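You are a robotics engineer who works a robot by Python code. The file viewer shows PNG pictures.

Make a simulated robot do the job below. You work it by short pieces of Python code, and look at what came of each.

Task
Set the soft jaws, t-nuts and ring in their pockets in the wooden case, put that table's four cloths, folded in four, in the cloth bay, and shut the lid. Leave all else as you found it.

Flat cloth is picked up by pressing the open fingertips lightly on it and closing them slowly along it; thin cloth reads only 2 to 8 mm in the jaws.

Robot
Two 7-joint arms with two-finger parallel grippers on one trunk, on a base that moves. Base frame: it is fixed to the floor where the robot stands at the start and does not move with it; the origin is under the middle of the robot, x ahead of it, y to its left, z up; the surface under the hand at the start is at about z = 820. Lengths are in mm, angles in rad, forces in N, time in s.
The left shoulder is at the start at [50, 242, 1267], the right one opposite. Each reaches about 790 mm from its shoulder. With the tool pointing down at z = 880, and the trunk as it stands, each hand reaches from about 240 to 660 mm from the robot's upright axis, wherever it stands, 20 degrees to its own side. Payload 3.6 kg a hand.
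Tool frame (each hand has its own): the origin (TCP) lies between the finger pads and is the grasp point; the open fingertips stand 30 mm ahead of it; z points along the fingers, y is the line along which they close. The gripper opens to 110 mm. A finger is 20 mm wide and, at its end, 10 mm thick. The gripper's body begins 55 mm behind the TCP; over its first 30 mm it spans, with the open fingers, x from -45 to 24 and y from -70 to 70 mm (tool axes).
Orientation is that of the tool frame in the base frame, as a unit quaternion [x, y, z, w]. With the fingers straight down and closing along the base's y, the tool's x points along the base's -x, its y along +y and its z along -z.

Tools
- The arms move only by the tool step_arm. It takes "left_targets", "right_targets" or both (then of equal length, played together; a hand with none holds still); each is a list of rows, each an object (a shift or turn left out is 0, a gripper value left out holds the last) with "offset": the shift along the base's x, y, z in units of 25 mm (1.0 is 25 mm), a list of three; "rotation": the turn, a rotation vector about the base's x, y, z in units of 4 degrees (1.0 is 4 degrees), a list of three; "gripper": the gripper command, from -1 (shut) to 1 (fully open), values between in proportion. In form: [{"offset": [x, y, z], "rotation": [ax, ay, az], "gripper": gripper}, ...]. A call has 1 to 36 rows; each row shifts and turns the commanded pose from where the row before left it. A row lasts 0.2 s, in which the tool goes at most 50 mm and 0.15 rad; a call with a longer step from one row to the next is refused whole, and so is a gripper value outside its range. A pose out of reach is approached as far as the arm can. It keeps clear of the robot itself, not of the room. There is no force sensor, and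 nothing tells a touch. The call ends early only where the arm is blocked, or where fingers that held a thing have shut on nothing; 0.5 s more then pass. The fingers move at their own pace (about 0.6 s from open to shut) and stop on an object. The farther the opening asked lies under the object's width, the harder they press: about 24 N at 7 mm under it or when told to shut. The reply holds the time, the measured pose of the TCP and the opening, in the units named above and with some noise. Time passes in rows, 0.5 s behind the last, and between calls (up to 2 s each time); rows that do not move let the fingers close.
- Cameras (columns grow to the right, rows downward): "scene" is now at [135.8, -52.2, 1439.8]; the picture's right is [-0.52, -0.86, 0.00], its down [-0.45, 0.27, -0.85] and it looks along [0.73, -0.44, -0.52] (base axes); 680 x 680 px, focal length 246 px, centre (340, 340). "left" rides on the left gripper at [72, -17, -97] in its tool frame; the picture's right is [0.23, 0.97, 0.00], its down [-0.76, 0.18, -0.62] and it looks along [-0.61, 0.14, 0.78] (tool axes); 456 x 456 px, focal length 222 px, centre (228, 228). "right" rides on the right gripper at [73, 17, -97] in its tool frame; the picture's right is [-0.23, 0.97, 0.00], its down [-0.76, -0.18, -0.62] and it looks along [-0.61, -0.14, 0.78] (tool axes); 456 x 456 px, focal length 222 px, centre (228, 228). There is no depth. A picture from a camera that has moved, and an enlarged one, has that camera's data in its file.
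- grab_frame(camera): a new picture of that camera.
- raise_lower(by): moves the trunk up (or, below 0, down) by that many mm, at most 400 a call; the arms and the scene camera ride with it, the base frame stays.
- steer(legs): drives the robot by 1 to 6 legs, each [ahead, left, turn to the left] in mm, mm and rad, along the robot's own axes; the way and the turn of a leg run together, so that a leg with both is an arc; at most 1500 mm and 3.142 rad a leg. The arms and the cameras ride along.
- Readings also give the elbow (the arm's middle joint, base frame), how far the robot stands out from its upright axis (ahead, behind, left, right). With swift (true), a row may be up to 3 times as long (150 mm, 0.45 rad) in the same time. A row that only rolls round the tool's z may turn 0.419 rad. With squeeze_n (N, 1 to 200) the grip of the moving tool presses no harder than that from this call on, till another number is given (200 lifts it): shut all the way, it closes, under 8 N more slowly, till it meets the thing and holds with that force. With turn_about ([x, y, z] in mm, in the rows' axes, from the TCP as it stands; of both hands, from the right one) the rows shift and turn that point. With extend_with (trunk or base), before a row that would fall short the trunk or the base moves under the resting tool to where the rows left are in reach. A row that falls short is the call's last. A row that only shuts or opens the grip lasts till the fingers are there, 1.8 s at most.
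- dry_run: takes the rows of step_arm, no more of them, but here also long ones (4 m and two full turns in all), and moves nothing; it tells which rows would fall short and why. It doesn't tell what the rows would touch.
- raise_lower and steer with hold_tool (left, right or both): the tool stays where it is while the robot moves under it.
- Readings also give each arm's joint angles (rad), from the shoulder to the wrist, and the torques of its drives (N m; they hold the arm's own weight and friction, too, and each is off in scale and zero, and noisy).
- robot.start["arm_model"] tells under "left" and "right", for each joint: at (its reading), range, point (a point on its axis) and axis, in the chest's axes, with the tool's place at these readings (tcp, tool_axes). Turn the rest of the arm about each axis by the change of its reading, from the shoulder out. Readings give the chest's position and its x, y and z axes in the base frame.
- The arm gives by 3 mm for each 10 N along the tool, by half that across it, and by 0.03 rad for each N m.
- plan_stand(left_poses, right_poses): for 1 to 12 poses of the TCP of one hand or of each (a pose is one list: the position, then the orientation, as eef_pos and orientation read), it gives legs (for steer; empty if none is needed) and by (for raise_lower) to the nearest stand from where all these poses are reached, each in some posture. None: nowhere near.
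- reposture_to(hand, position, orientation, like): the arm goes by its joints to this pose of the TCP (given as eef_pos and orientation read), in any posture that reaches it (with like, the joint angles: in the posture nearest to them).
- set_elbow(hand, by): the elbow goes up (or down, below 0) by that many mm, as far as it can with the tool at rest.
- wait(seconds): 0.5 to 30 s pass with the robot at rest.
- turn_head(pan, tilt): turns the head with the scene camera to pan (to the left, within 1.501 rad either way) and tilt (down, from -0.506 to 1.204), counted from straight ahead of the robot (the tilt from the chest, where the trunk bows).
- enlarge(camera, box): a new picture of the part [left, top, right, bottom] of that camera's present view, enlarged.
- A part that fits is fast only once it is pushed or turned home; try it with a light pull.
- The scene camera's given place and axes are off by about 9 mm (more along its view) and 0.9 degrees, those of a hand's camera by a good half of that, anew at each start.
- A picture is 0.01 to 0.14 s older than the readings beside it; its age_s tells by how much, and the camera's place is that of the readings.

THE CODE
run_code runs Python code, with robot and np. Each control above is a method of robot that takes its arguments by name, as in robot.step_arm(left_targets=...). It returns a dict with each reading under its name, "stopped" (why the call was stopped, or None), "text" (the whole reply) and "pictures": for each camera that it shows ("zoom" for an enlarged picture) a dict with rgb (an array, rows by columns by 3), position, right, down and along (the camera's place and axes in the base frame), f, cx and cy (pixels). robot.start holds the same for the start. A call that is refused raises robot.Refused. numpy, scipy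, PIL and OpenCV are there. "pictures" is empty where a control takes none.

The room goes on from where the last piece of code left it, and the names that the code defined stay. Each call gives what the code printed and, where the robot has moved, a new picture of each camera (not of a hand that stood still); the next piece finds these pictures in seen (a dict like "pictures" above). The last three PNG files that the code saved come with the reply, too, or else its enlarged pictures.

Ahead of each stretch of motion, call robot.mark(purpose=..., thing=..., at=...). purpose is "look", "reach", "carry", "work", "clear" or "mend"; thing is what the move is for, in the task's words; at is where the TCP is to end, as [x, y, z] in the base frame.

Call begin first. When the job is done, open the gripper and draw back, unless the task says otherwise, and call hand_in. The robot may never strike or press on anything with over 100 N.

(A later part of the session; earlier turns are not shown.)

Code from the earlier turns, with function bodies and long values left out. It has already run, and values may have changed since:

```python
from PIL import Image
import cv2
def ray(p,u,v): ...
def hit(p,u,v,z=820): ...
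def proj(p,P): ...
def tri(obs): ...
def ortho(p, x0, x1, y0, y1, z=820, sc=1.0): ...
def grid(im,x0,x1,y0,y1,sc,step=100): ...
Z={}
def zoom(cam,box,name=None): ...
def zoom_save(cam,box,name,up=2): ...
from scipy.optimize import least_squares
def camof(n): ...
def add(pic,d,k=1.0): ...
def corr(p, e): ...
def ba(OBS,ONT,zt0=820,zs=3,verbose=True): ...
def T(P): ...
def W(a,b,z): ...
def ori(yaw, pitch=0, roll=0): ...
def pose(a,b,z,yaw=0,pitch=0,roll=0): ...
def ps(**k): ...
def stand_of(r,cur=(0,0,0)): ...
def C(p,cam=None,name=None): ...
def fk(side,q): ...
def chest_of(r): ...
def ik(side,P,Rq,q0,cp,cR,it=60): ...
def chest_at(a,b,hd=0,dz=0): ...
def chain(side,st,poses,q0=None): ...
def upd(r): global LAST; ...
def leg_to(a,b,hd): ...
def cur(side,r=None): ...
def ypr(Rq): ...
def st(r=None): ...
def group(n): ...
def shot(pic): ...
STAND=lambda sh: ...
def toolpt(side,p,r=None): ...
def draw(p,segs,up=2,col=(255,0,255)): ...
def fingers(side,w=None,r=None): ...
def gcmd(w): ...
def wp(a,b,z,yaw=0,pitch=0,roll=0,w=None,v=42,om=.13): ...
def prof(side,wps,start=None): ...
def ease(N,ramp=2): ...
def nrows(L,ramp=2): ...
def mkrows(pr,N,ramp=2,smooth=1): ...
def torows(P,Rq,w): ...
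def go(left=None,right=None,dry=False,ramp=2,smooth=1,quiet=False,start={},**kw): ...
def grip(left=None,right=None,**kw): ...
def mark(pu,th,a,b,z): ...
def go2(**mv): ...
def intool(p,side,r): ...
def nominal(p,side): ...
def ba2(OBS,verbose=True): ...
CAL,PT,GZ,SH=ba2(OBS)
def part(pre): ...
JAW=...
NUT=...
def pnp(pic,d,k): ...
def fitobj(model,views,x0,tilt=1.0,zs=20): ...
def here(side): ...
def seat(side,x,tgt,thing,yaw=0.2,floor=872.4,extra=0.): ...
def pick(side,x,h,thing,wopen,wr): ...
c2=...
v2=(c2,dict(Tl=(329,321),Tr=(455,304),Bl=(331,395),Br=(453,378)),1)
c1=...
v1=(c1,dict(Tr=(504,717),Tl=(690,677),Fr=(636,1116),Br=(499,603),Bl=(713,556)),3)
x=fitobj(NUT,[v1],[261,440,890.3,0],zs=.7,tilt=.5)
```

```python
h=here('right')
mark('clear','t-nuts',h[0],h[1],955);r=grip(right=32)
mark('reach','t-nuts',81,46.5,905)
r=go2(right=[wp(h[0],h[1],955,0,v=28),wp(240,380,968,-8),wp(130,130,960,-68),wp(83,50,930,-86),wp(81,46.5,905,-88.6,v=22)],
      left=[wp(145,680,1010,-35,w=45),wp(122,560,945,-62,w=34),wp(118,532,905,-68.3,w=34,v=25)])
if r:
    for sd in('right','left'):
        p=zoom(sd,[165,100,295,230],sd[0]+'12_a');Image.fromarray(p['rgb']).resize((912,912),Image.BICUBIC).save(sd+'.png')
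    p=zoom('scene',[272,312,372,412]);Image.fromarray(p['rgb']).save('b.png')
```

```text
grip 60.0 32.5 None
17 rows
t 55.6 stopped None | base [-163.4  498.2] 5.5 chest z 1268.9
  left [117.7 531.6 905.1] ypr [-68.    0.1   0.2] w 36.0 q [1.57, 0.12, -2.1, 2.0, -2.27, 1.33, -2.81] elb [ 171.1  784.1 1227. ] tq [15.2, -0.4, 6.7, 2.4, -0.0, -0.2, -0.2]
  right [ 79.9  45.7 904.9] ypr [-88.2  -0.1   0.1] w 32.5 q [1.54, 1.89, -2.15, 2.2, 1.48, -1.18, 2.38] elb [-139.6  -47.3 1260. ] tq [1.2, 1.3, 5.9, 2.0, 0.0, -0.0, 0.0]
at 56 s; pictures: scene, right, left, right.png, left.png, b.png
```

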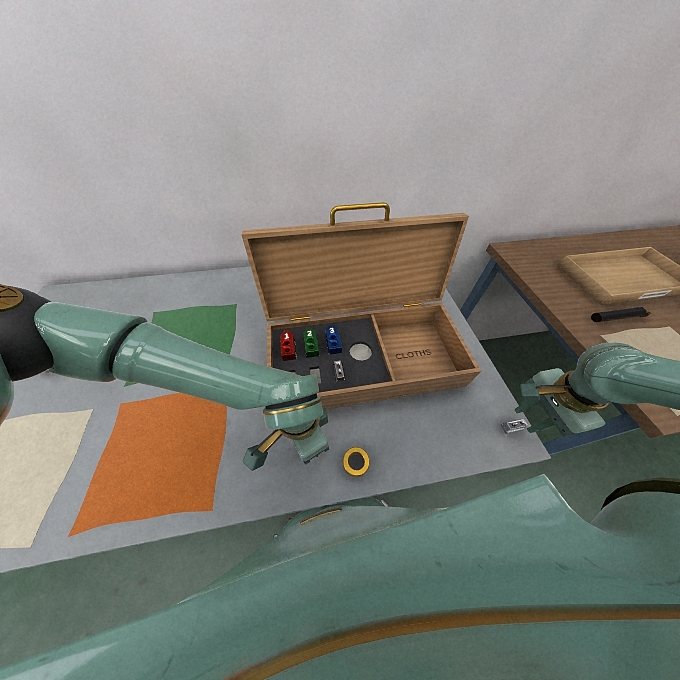

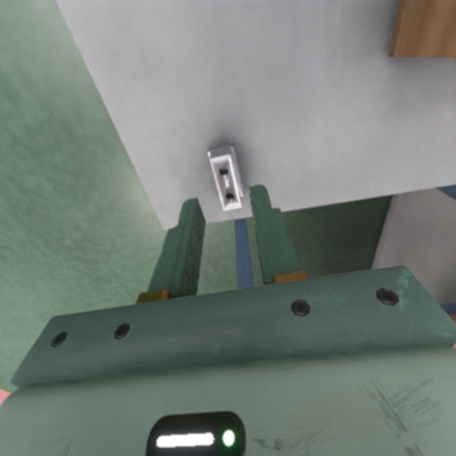

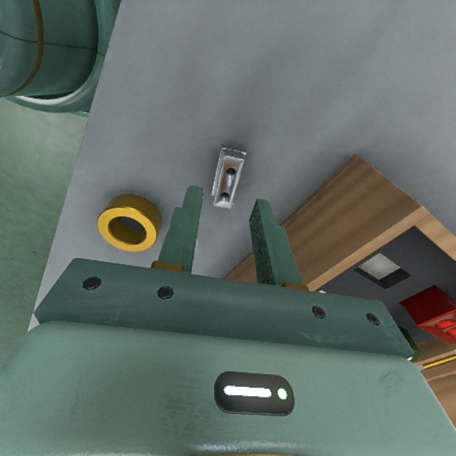

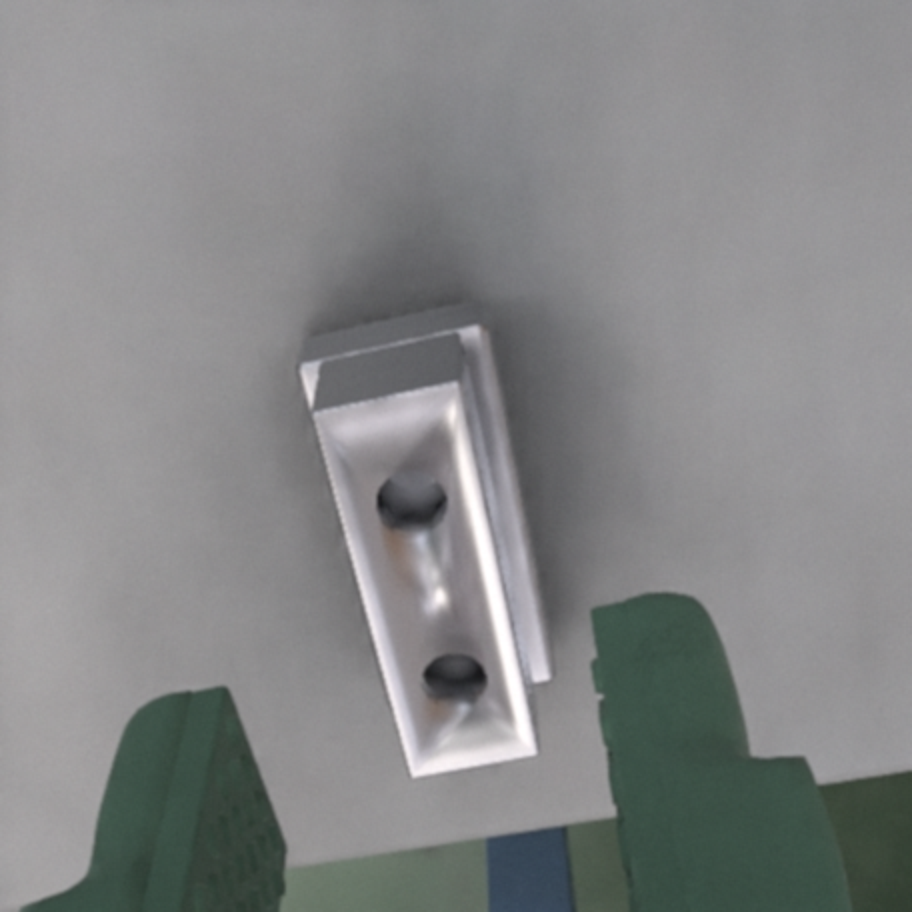

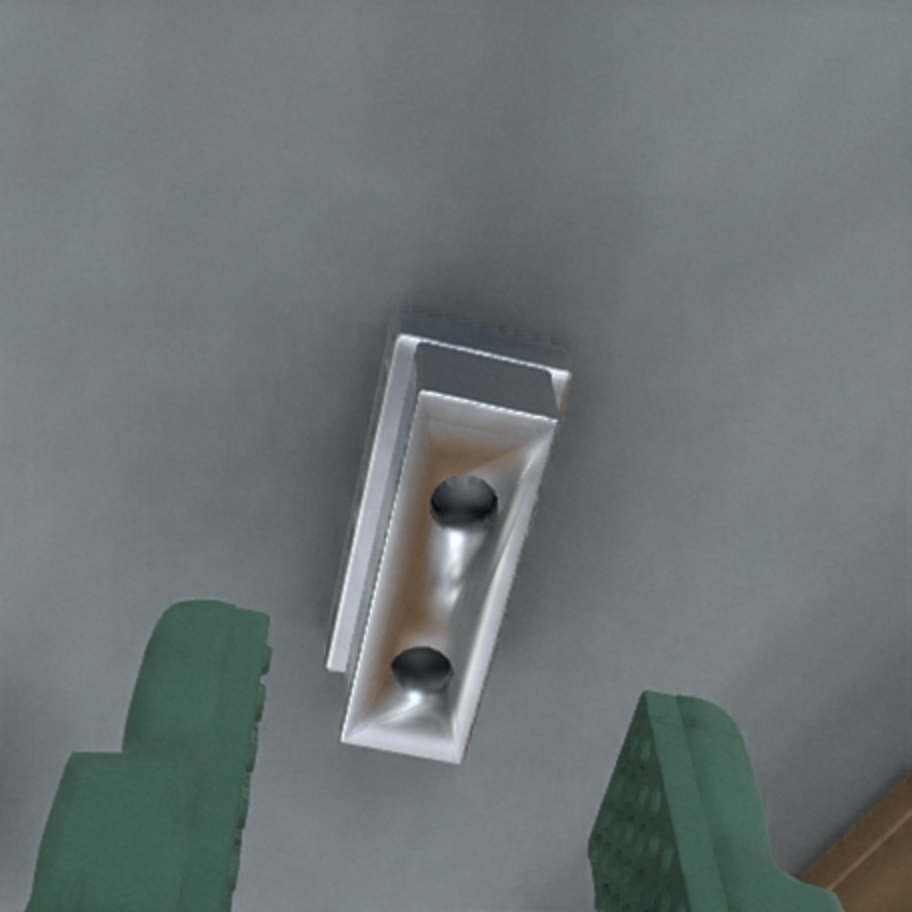

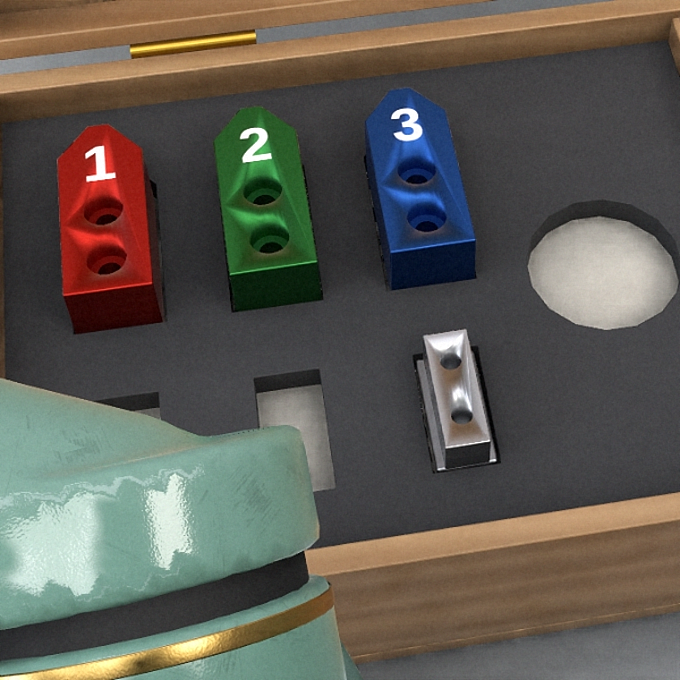

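```python
Z['l12']=seen['left'];Z['r12']=seen['right']
xr=fitobj(NUT,[(C(Z['r12_a'],'right'),dict(Tr=(313,412),Tl=(459,380),Fr=(412,778),Fl=(538,754),Br=(308,334),Bl=(478,299)),2)],[80,46,818,-88],tilt=.3,zs=1.5)
xl=fitobj(NUT,[(C(Z['l12_a'],'left'),dict(Tr=(420,390),Tl=(558,420),Fr=(341,742),Fl=(460,765),Br=(401,309),Bl=(571,346)),2)],[118,532,818,-68],tilt=.3,zs=1.5)
if abs(xr[2]-818)<3 and abs(xl[2]-818)<3:
    mark('reach','t-nuts',xl[0],xl[1],xl[2]+44.5)
    f=lambda x:[wp(x[0],x[1],x[2]+62,x[3],v=22),wp(x[0],x[1],x[2]+44.5,x[3],v=20)]
    go(left=f(xl),right=f(xr),ramp=1)
    r=grip(left=0,right=0)
    if 11<r['left_grip_width']<18 and 11<r['right_grip_width']<18:
        mark('carry','t-nuts',261,556.7,936)
        r=go2(left=[wp(xl[0],xl[1],915,xl[3]+3,v=28),wp(135,535,962,-48),wp(240,553,966,-6),wp(261,556.7,952,0.2,v=25),wp(261,556.7,936,0.2,v=16)],
              right=[wp(xr[0],xr[1],915,xr[3]+3,v=28),wp(130,90,955,-60),wp(205,220,968,-15)])
        zoom_save('left',[125,80,325,280],'l13_a',3)
        p=zoom('scene',[260,340,330,410],'s13_a');Image.fromarray(p['rgb']).save('b.png')
```

```text
obj a,b,z,yaw,pitch,roll [80.14, 44.5, 819.1, -88.97, 0.13, 0.14] res 1.29
obj a,b,z,yaw,pitch,roll [119.39, 531.52, 819.26, -68.04, 0.34, 0.42] res 0.85
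3 rows
t 56.7 stopped None | base [-163.4  498.2] 5.5 chest z 1269.0
  left [119.9 531.1 863.2] ypr [-68.6  -0.2  -0.2] w 36.0 q [1.48, 0.09, -2.15, 1.9, -2.31, 1.27, -2.83] elb [ 166.5  777.  1198.9] tq [15.8, -0.3, 6.8, 3.3, -0.0, -0.1, -0.2]
  right [ 80.4  44.9 863.7] ypr [-89.3  -0.2  -0. ] w 32.5 q [1.4, 1.75, -2.19, 2.1, 1.34, -0.96, 2.42] elb [-100.3  -51.2 1260. ] tq [2.0, 2.8, 4.7, 1.6, -0.1, 0.1, 0.0]
grip 15.5 15.5 None
14 rows
t 61.1 stopped None | base [-163.4  498.2] 5.5 chest z 1267.7
  left [261.2 557.3 936. ] ypr [-0.1  0.3  0.1] w 15.5 q [1.54, 0.22, -1.87, 1.6, -2.14, 1.48, -2.25] elb [ 165.   813.9 1220.9] tq [20.5, 0.0, 8.9, 1.8, 0.0, -0.1, -0.3]
  right [205.1 220.  967.5] ypr [-15.2   0.1   0. ] w 15.5 q [1.52, 1.25, -1.82, 2.22, 1.75, -1.55, 1.82] elb [  55.1  -12.8 1243.1] tq [8.9, 0.3, 6.8, 1.2, -0.0, 0.1, -0.0]
at 61 s; pictures: scene, right, left, l13_a.png, b.png
```

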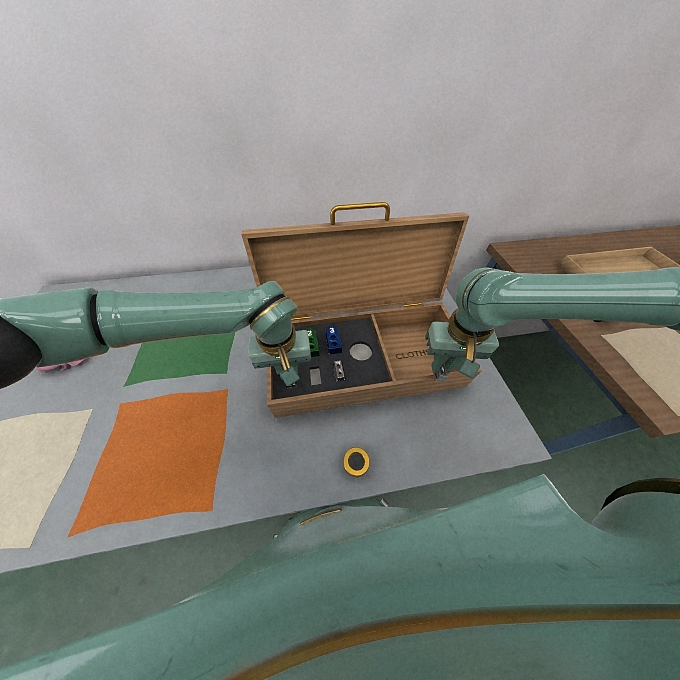

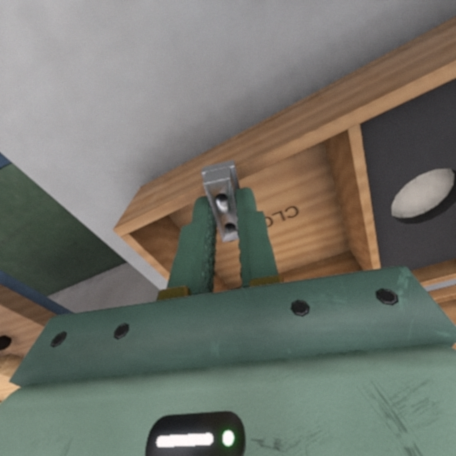

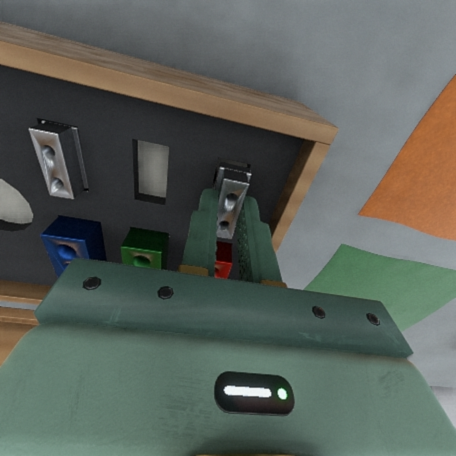

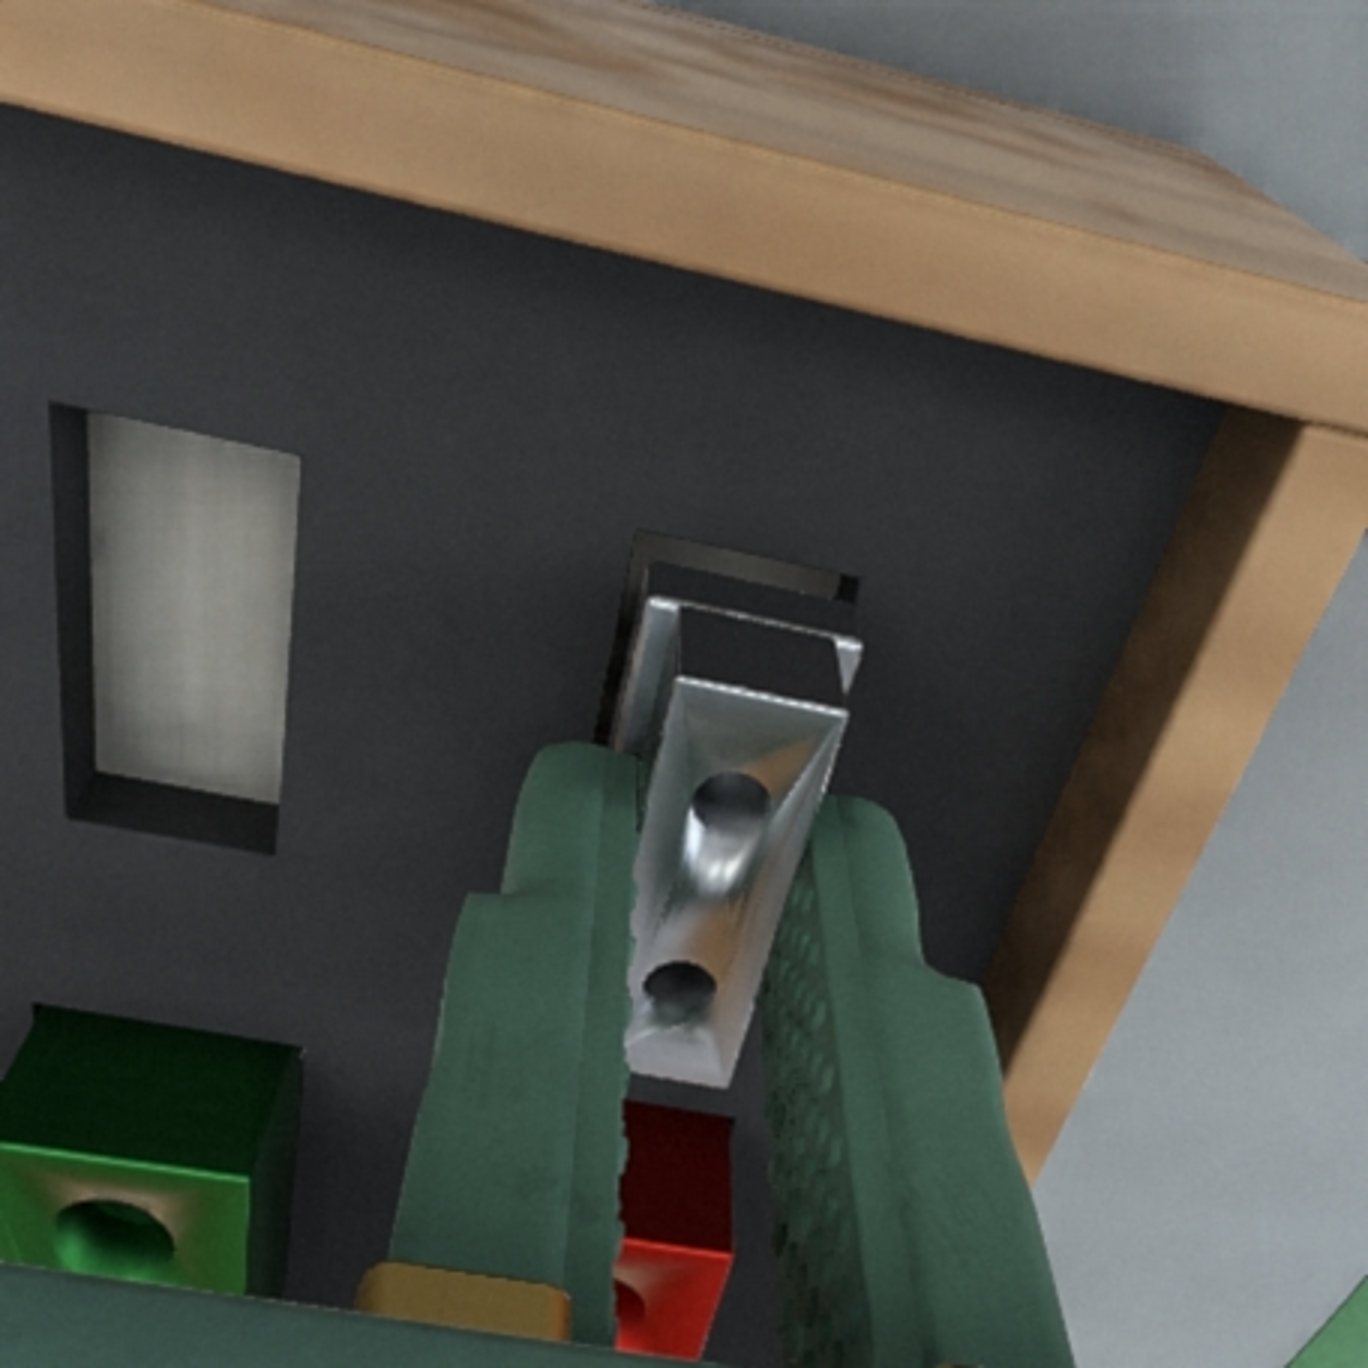

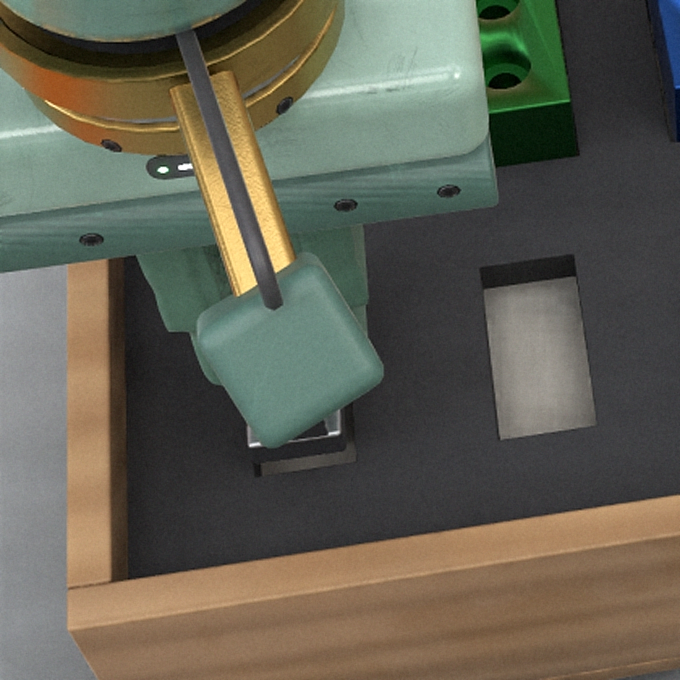

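```python
c1=pnp('l13_a',dict(t1NR=(636,530),t1NL=(861,576),t2NR=(49,401),t2NL=(301,456),t2FL=(275,855),t2FR=(66,817),j2NR=(33,1003),j2NL=(304,1046),j1NL=(735,1118)),3)
v1=(c1,dict(Tr=(677,676),Tl=(850,711),Fl=(727,1088),Br=(651,562),Bl=(856,603)),3)
x=fitobj(NUT,[v1],[261,556.7,890.5,0],zs=.7,tilt=.5)
if abs(x[0]-260.9)<2.5 and abs(x[1]-556.7)<2.5:
    r=seat('left',x,(260.9,556.7),'t-nuts',floor=873)
    h=here('left')
    if h[2]<921:
        mark('clear','t-nuts',h[0],h[1],955);r=grip(left=32)
        mark('carry','t-nuts',261.2,498.2,936)
        r=go2(left=[wp(h[0],h[1],958,0,v=28),wp(250,620,985,0),wp(200,860,1010,0,w=50)],
              right=[wp(225,290,968,-8,v=25),wp(256,470,962,0,v=36),wp(261.2,498.2,950,0.2,v=25),wp(261.2,498.2,936,0.2,v=16)])
        zoom_save('right',[130,80,330,280],'r14_a',3)
```

```text
l13_a cam corr [-0.7 -1.2  0.8  1.3 -0.8  1.1] res 0.23
obj a,b,z,yaw,pitch,roll [259.66, 556.94, 890.65, 0.02, 0.18, -0.03] res 0.72
shift [  1.2  -0.2 -17.7] yaw 0.18324794529245866
4 rows
t 62.2 stopped None | base [-163.4  498.2] 5.5 chest z 1267.8
  left [261.9 556.8 920. ] ypr [-0.1  0.2  0. ] w 15.5 q [1.5, 0.21, -1.88, 1.57, -2.15, 1.46, -2.25] elb [ 164.6  810.5 1210.9] tq [17.3, -1.0, 6.8, 1.4, -0.0, -0.4, -0.3]
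  right [204.9 220.2 967.8] ypr [-15.2   0.1   0. ] w 15.5 q [1.52, 1.25, -1.82, 2.22, 1.75, -1.55, 1.82] elb [  55.1  -12.8 1243.1] tq [8.7, 0.3, 6.9, 1.1, -0.0, 0.2, -0.0]
grip 31.5 15.5 None
12 rows
t 65.7 stopped None | base [-163.4  498.2] 5.5 chest z 1269.1
  left [ 200.   859.9 1009.9] ypr [-0.3 -0.1 -0.1] w 48.5 q [1.83, 1.17, -2.01, 2.05, -2.09, 1.54, -2.82] elb [ -17.7 1033.4 1281.1] tq [13.2, -1.2, 7.5, 0.9, -0.0, 0.0, -0.3]
  right [261.6 498.6 936.5] ypr [ 0.3 -0.2 -0. ] w 15.5 q [1.46, 0.31, -1.78, 1.66, 1.83, -1.58, 1.96] elb [ 211.3  223.8 1203.3] tq [15.7, -0.4, 8.3, 1.4, 0.0, 0.0, 0.0]
at 66 s; pictures: scene, right, left, r14_a.png
```

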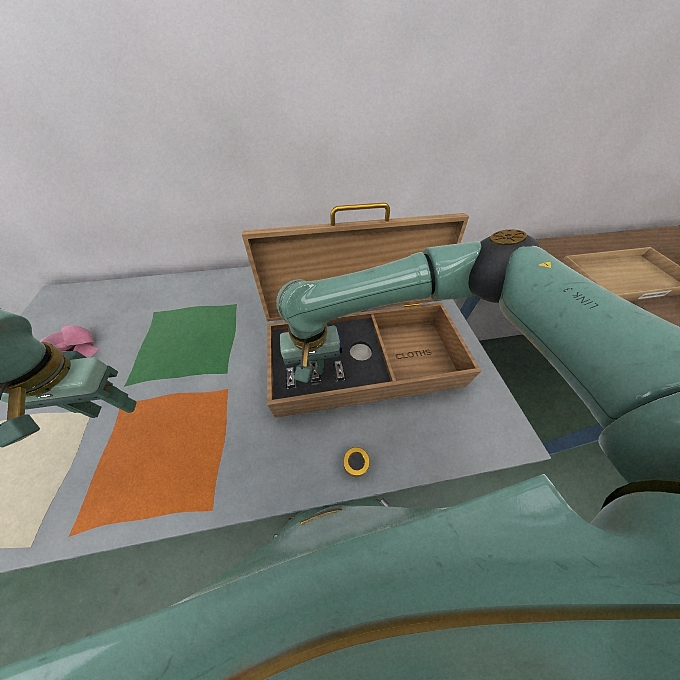

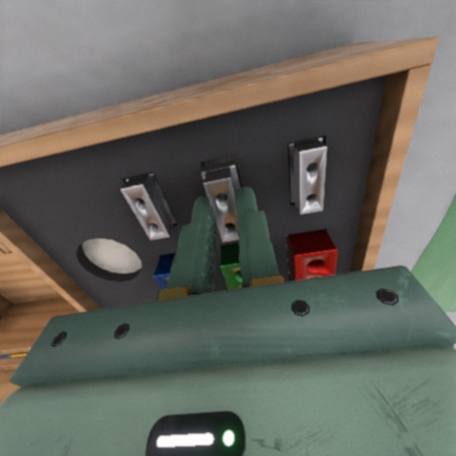

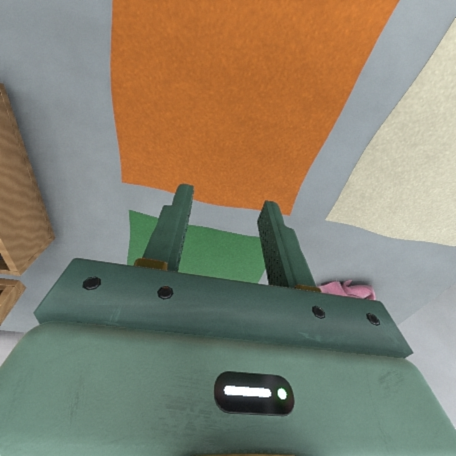

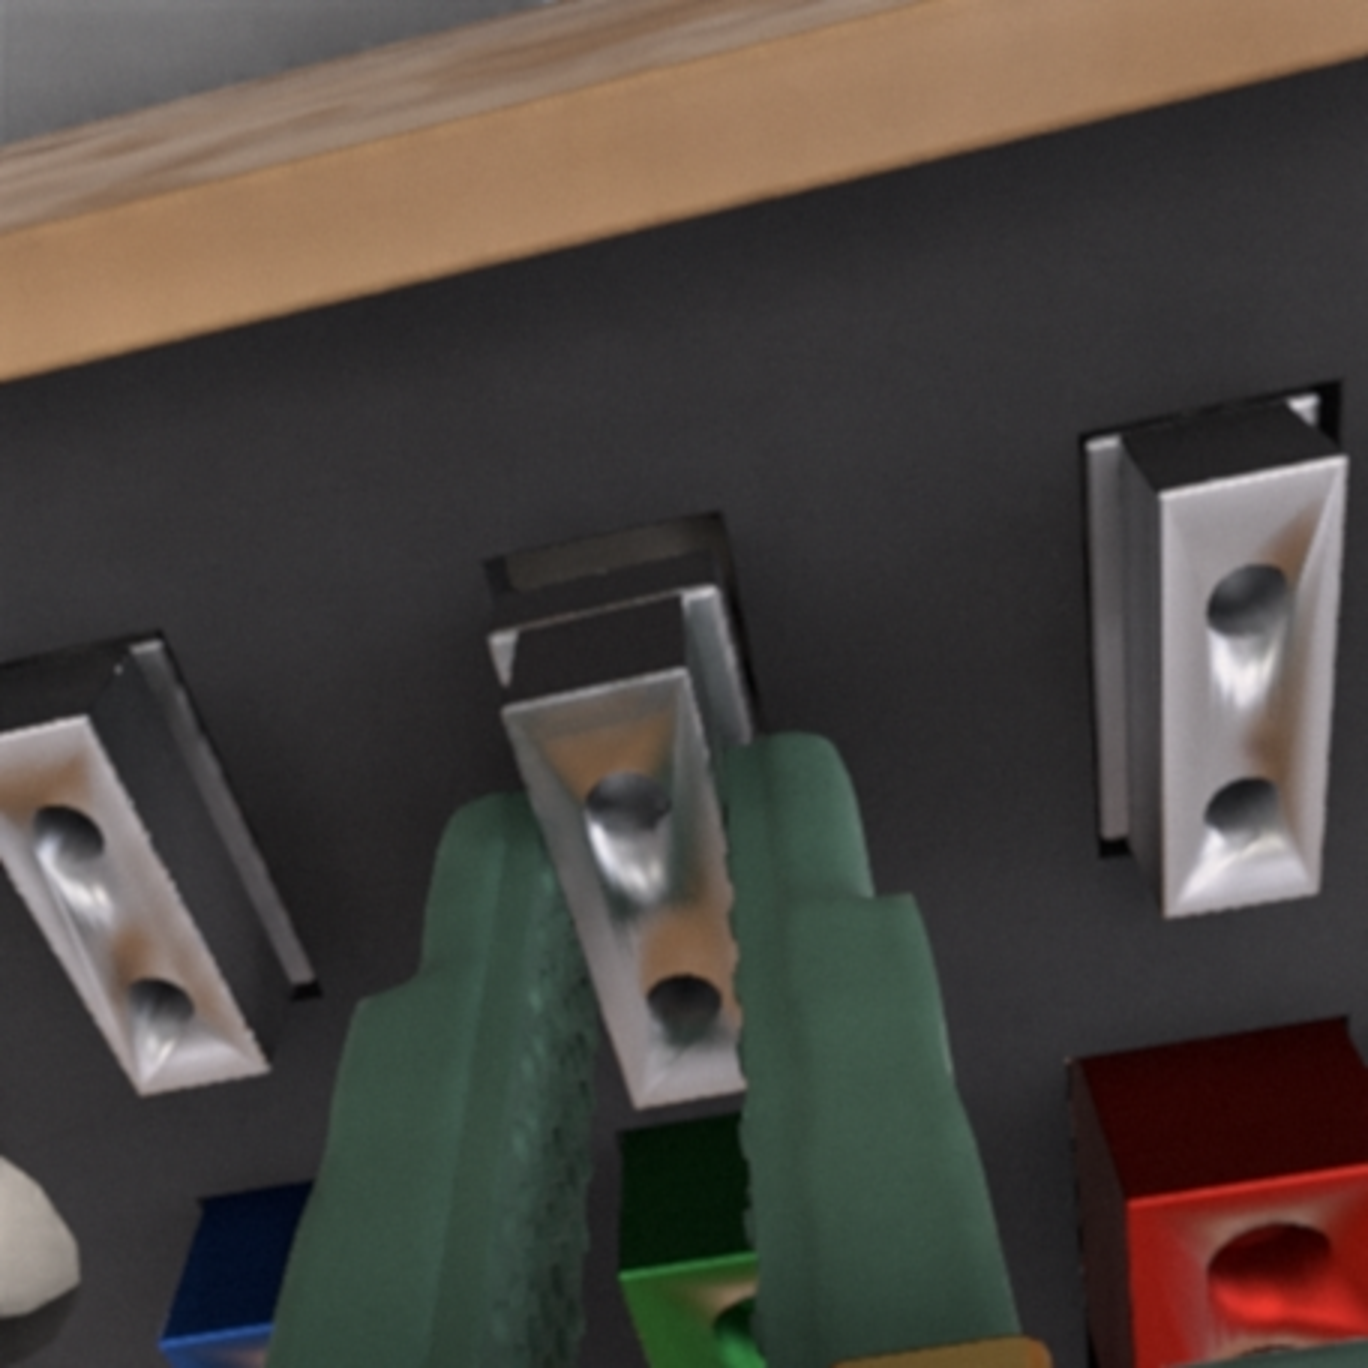

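```python
c1=pnp('r14_a',dict(t2NR=(483,561),t2NL=(722,510),t1NR=(1077,435),t1NL=(1343,378),t1FR=(1097,859),t3NL=(163,629),t3FL=(323,995),j1NR=(1066,1060),j2NR=(616,1132),j1NL=(1348,1015),j3NR=(196,1199)),3)
v1=(c1,dict(Tr=(500,709),Tl=(686,668),Fr=(636,1109),Br=(496,596),Bl=(710,549)),3)
x=fitobj(NUT,[v1],[261,498.3,891.2,0],zs=.7,tilt=.5)
if abs(x[0]-260.9)<2.5 and abs(x[1]-498.35)<2.5: r=seat('right',x,(260.9,498.35),'t-nuts',floor=873.3)
def circ(P):
    P=np.array(P)[:,:2];A=np.c_[2*P,np.ones(len(P))];c=np.linalg.lstsq(A,(P**2).sum(1),rcond=None)[0];R_=np.sqrt(c[2]+c[:2]@c[:2]);return c[:2],R_,np.std(np.linalg.norm(P-c[:2],axis=1))
ps_=corr(Z['s3_pock'],CAL['scene']+SH['s3'])
print('pocket',circ([T(hit(ps_,u/2,v/2,883.2)) for u,v in[(950,353),(905,360),(868,390),(850,440),(865,490),(920,530),(968,540),(1010,531),(1050,505),(1073,445),(1058,405),(1010,365)]]))
def yellow(p):
    im=p['rgb'].astype(float);m=((im[...,0]-im[...,2]>55)&(im[...,1]-im[...,2]>35)&(im[...,2]<.5*im[...,0])).astype(np.uint8)
    n,lab,stt,_=cv2.connectedComponentsWithStats(m);return m,lab,stt
def ringfit(pics,x0,free=True):
    cs=[]
    for p,seed in pics:
        m,lab,stt=yellow(p);k=lab[int(seed[1]),int(seed[0])];c=max(cv2.findContours((lab==k).astype(np.uint8),cv2.RETR_EXTERNAL,cv2.CHAIN_APPROX_NONE)[0],key=len)[:,0,:]+.5;cs.append(c[::3])
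    th=np.linspace(0,2*np.pi,90)
    def res(x):
        out=[]
        for (p,_),c in zip(pics,cs):
            P=np.array([W(x[0]+x[2]*np.cos(t),x[1]+x[2]*np.sin(t),z) for z in(x[4],x[4]+x[3]) for t in th]);hull=cv2.convexHull(proj(p,P).astype(np.float32))
            out+=[cv2.pointPolygonTest(hull,(float(u),float(v)),True)-.5 for u,v in c]
        return np.r_[out,(x[4]-x0[4])*5]
    so=least_squares(res,x0,diff_step=None,x_scale=1,jac=lambda x:np.stack([(res(x+.1*e)-res(x-.1*e))/.2 for e in np.eye(5)],1),loss='soft_l1');print('ring a,b,R,h,z0',so.x.round(2).tolist(),res(so.x).std());return so.x
ringfit([(C(Z['r6'],'right'),(350,40))],np.array([72,445,28,20,817.7]))
ringfit([(C(Z['l12'],'left'),(104,225))],np.array([72,445,28,20,819]))
ringfit([(C(Z['s_parts1'],'scene'),(285,420))],np.array([72,445,28,20,817]))
```

```text
r14_a cam corr [ 0.2 -1.9  0.8 -1.9  3.2 -6.8] res 0.23
obj a,b,z,yaw,pitch,roll [260.32, 498.92, 891.11, 0.9, 0.23, -0.05] res 0.72
shift [  0.6  -0.6 -17.8] yaw -0.7044191599513845
4 rows
t 66.9 stopped None | base [-163.4  498.2] 5.5 chest z 1269.3
  left [ 199.2  860.4 1009.8] ypr [-0.3 -0.1 -0. ] w 48.5 q [1.83, 1.17, -2.01, 2.05, -2.09, 1.54, -2.82] elb [ -17.7 1033.4 1281.1] tq [13.0, -1.0, 7.8, 1.0, 0.0, -0.2, -0.2]
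  right [261.5 498.3 920.1] ypr [-0.2 -0.   0.1] w 15.5 q [1.42, 0.3, -1.79, 1.64, 1.78, -1.56, 1.95] elb [ 208.7  224.7 1192. ] tq [13.3, -0.7, 6.5, 1.5, 0.3, 0.1, -0.0]
pocket (array([313.6, 373.6]), np.float64(29.829208802651888), np.float64(0.26212357078707604))
ring a,b,R,h,z0 [74.53, 439.91, 30.65, 4.36, 817.7] 0.31750230961364234
ring a,b,R,h,z0 [68.6, 428.74, 27.22, 16.24, 819.0] 1.777438971467178
ring a,b,R,h,z0 [68.04, 435.38, 26.92, 24.07, 817.0] 3.5566381460386043
at 67 s; pictures: scene, right
```

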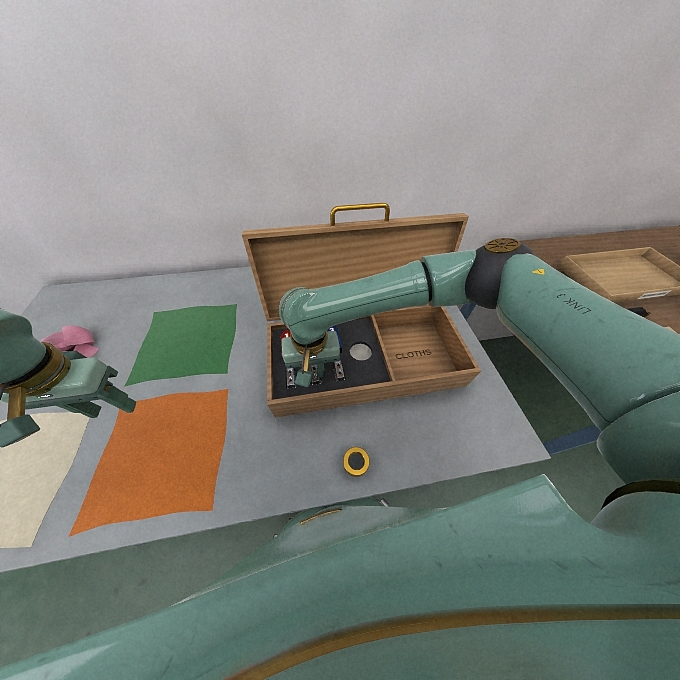

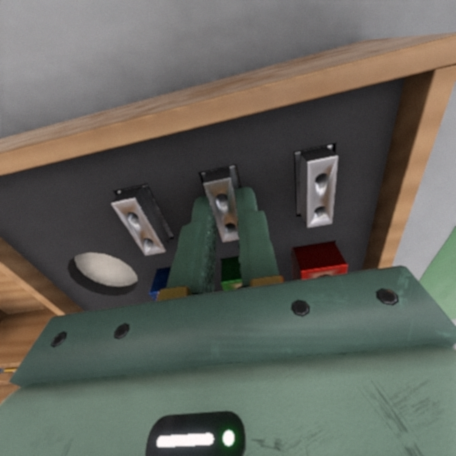

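```python
h=here('right')
mark('clear','t-nuts',h[0],h[1],955);r=grip(right=32)
mark('reach','ring',70,431,900)
r=go2(right=[wp(h[0],h[1],958,0,v=28),wp(215,485,966,10,w=45),wp(100,440,945,40,w=78),wp(70,431,900,45,w=78,v=28)])
if r:
    p=zoom('right',[150,90,310,250],'r15_a');Image.fromarray(p['rgb']).resize((912,912),Image.BICUBIC).save('a.png')
    p=zoom('scene',[272,312,372,412]);Image.fromarray(p['rgb']).save('b.png')
```

```text
grip 48.5 31.5 None
11 rows
t 70.2 stopped None | base [-163.4  498.2] 5.5 chest z 1268.5
  left [ 199.6  860.6 1009.5] ypr [-0.3 -0.1 -0. ] w 48.5 q [1.83, 1.17, -2.01, 2.05, -2.09, 1.54, -2.82] elb [ -17.8 1033.2 1279.8] tq [13.5, -1.2, 7.6, 1.4, 0.0, -0.1, -0.3]
  right [ 70.1 432.2 900.4] ypr [44.8  0.1 -0.2] w 77.5 q [1.31, 0.45, -1.99, 2.32, 1.45, -1.68, 1.82] elb [ 187.7  176.7 1157. ] tq [10.6, -0.2, 5.5, 3.2, 0.1, 0.1, 0.0]
at 70 s; pictures: scene, right, a.png, b.png
```

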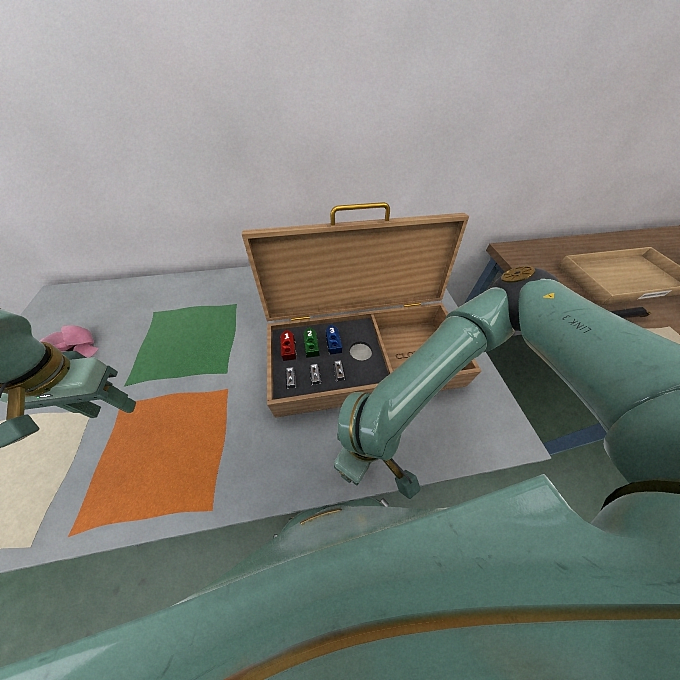

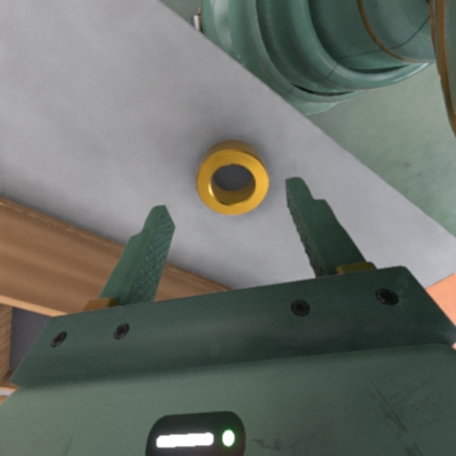

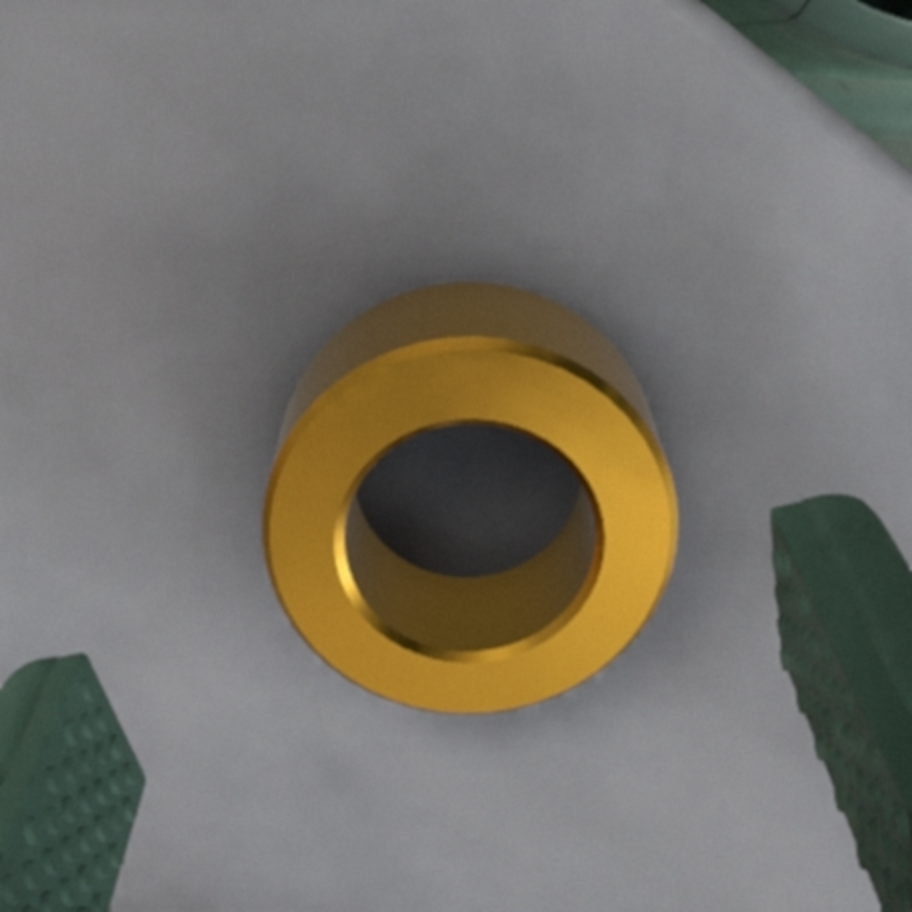

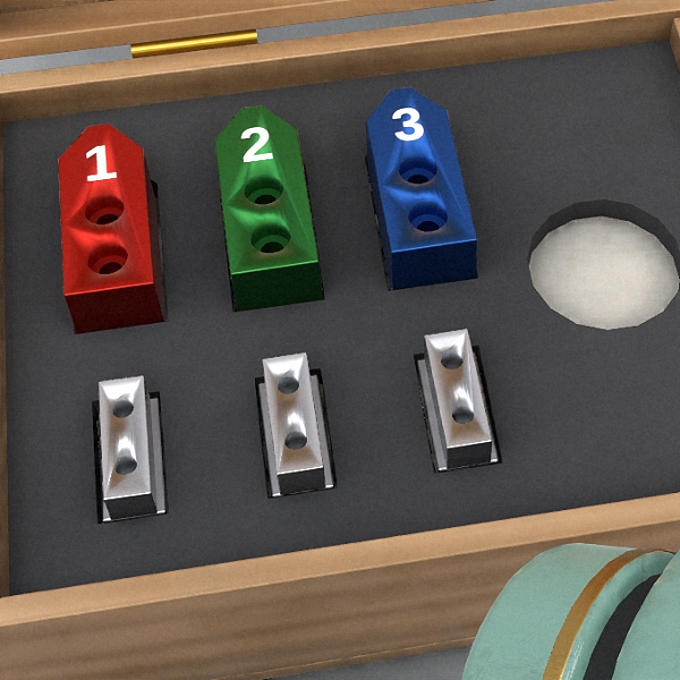

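```python
pc=C(Z['r15_a'],'right')
topP=[(262,530),(272,590),(310,650),(380,697),(470,714),(560,693),(630,640),(668,580),(680,520),(660,450),(620,397),(550,352),(470,335),(390,349),(320,394),(278,458)]
botP=[(470,282),(400,294),(340,330),(540,295),(600,337)]
print('bottom',circ([T(hit(pc,u/2,v/2,818.5+.8)) for u,v in botP]))
for z in(838,840,842,844,846): print(z,circ([T(hit(pc,u/2,v/2,z)) for u,v in topP]),[round(float(np.linalg.norm(T(hit(pc,u/2,v/2,819.3))[:2]-circ([T(hit(pc,u/2,v/2,z)) for u,v in topP])[0])),1) for u,v in botP])
```

```text
bottom (array([ 67.9, 435.4]), np.float64(26.65836660963777), np.float64(0.0630296573586787))
838 (array([ 70.1, 437. ]), np.float64(28.37073082506261), np.float64(0.2050316447522092)) [29.3, 29.2, 28.9, 29.2, 28.5]
840 (array([ 69.2, 436.5]), np.float64(28.009473239588335), np.float64(0.20242088236522737)) [28.3, 28.3, 28.1, 28.3, 27.7]
842 (array([ 68.3, 435.9]), np.float64(27.64821565411057), np.float64(0.19981011997826248)) [27.2, 27.3, 27.3, 27.3, 27.0]
844 (array([ 67.5, 435.3]), np.float64(27.28695806863824), np.float64(0.1971993575912719)) [26.2, 26.3, 26.4, 26.3, 26.2]
846 (array([ 66.6, 434.7]), np.float64(26.925700483159677), np.float64(0.19458859520428978)) [25.1, 25.3, 25.7, 25.4, 25.5]
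at 70 s; pictures: none, as the robot has not moved
```

```python
x=np.array([68.6,436.1,818.5,45])
if pick('right',x,44.5,'ring',74,(50,58)):
    mark('carry','ring',313.6,373.2,936)
    r=go2(right=[wp(74,434,915,45,v=28),wp(135,420,962,45),wp(290,379,966,45),wp(313.6,373.2,952,45,v=25),wp(313.6,373.2,936,45,v=16)])
    zoom_save('right',[130,80,330,280],'r16_a',3)
    p=zoom('scene',[322,315,392,385],'s16_a');Image.fromarray(p['rgb']).resize((1360,1360),Image.BICUBIC).save('b.png')
```

```text
at [ 68.8 435.4 862.8  45.3  -0.3   0.2]
grip 48.5 55.5 None
12 rows
t 74.9 stopped None | base [-163.4  498.2] 5.5 chest z 1268.2
  left [ 199.8  860.5 1009.6] ypr [-0.3 -0.1 -0. ] w 48.5 q [1.83, 1.17, -2.01, 2.05, -2.09, 1.54, -2.82] elb [ -17.8 1033.2 1279.8] tq [13.7, -1.4, 7.5, 1.0, 0.1, -0.0, -0.3]
  right [314.7 373.1 935.8] ypr [44.8  0.4  0. ] w 55.5 q [1.44, 0.63, -1.72, 1.69, 1.82, -1.56, 0.86] elb [ 183.3  126.  1205.2] tq [15.4, -0.3, 8.6, 1.1, -0.0, 0.2, -0.0]
at 75 s; pictures: scene, right, r16_a.png, b.png
```

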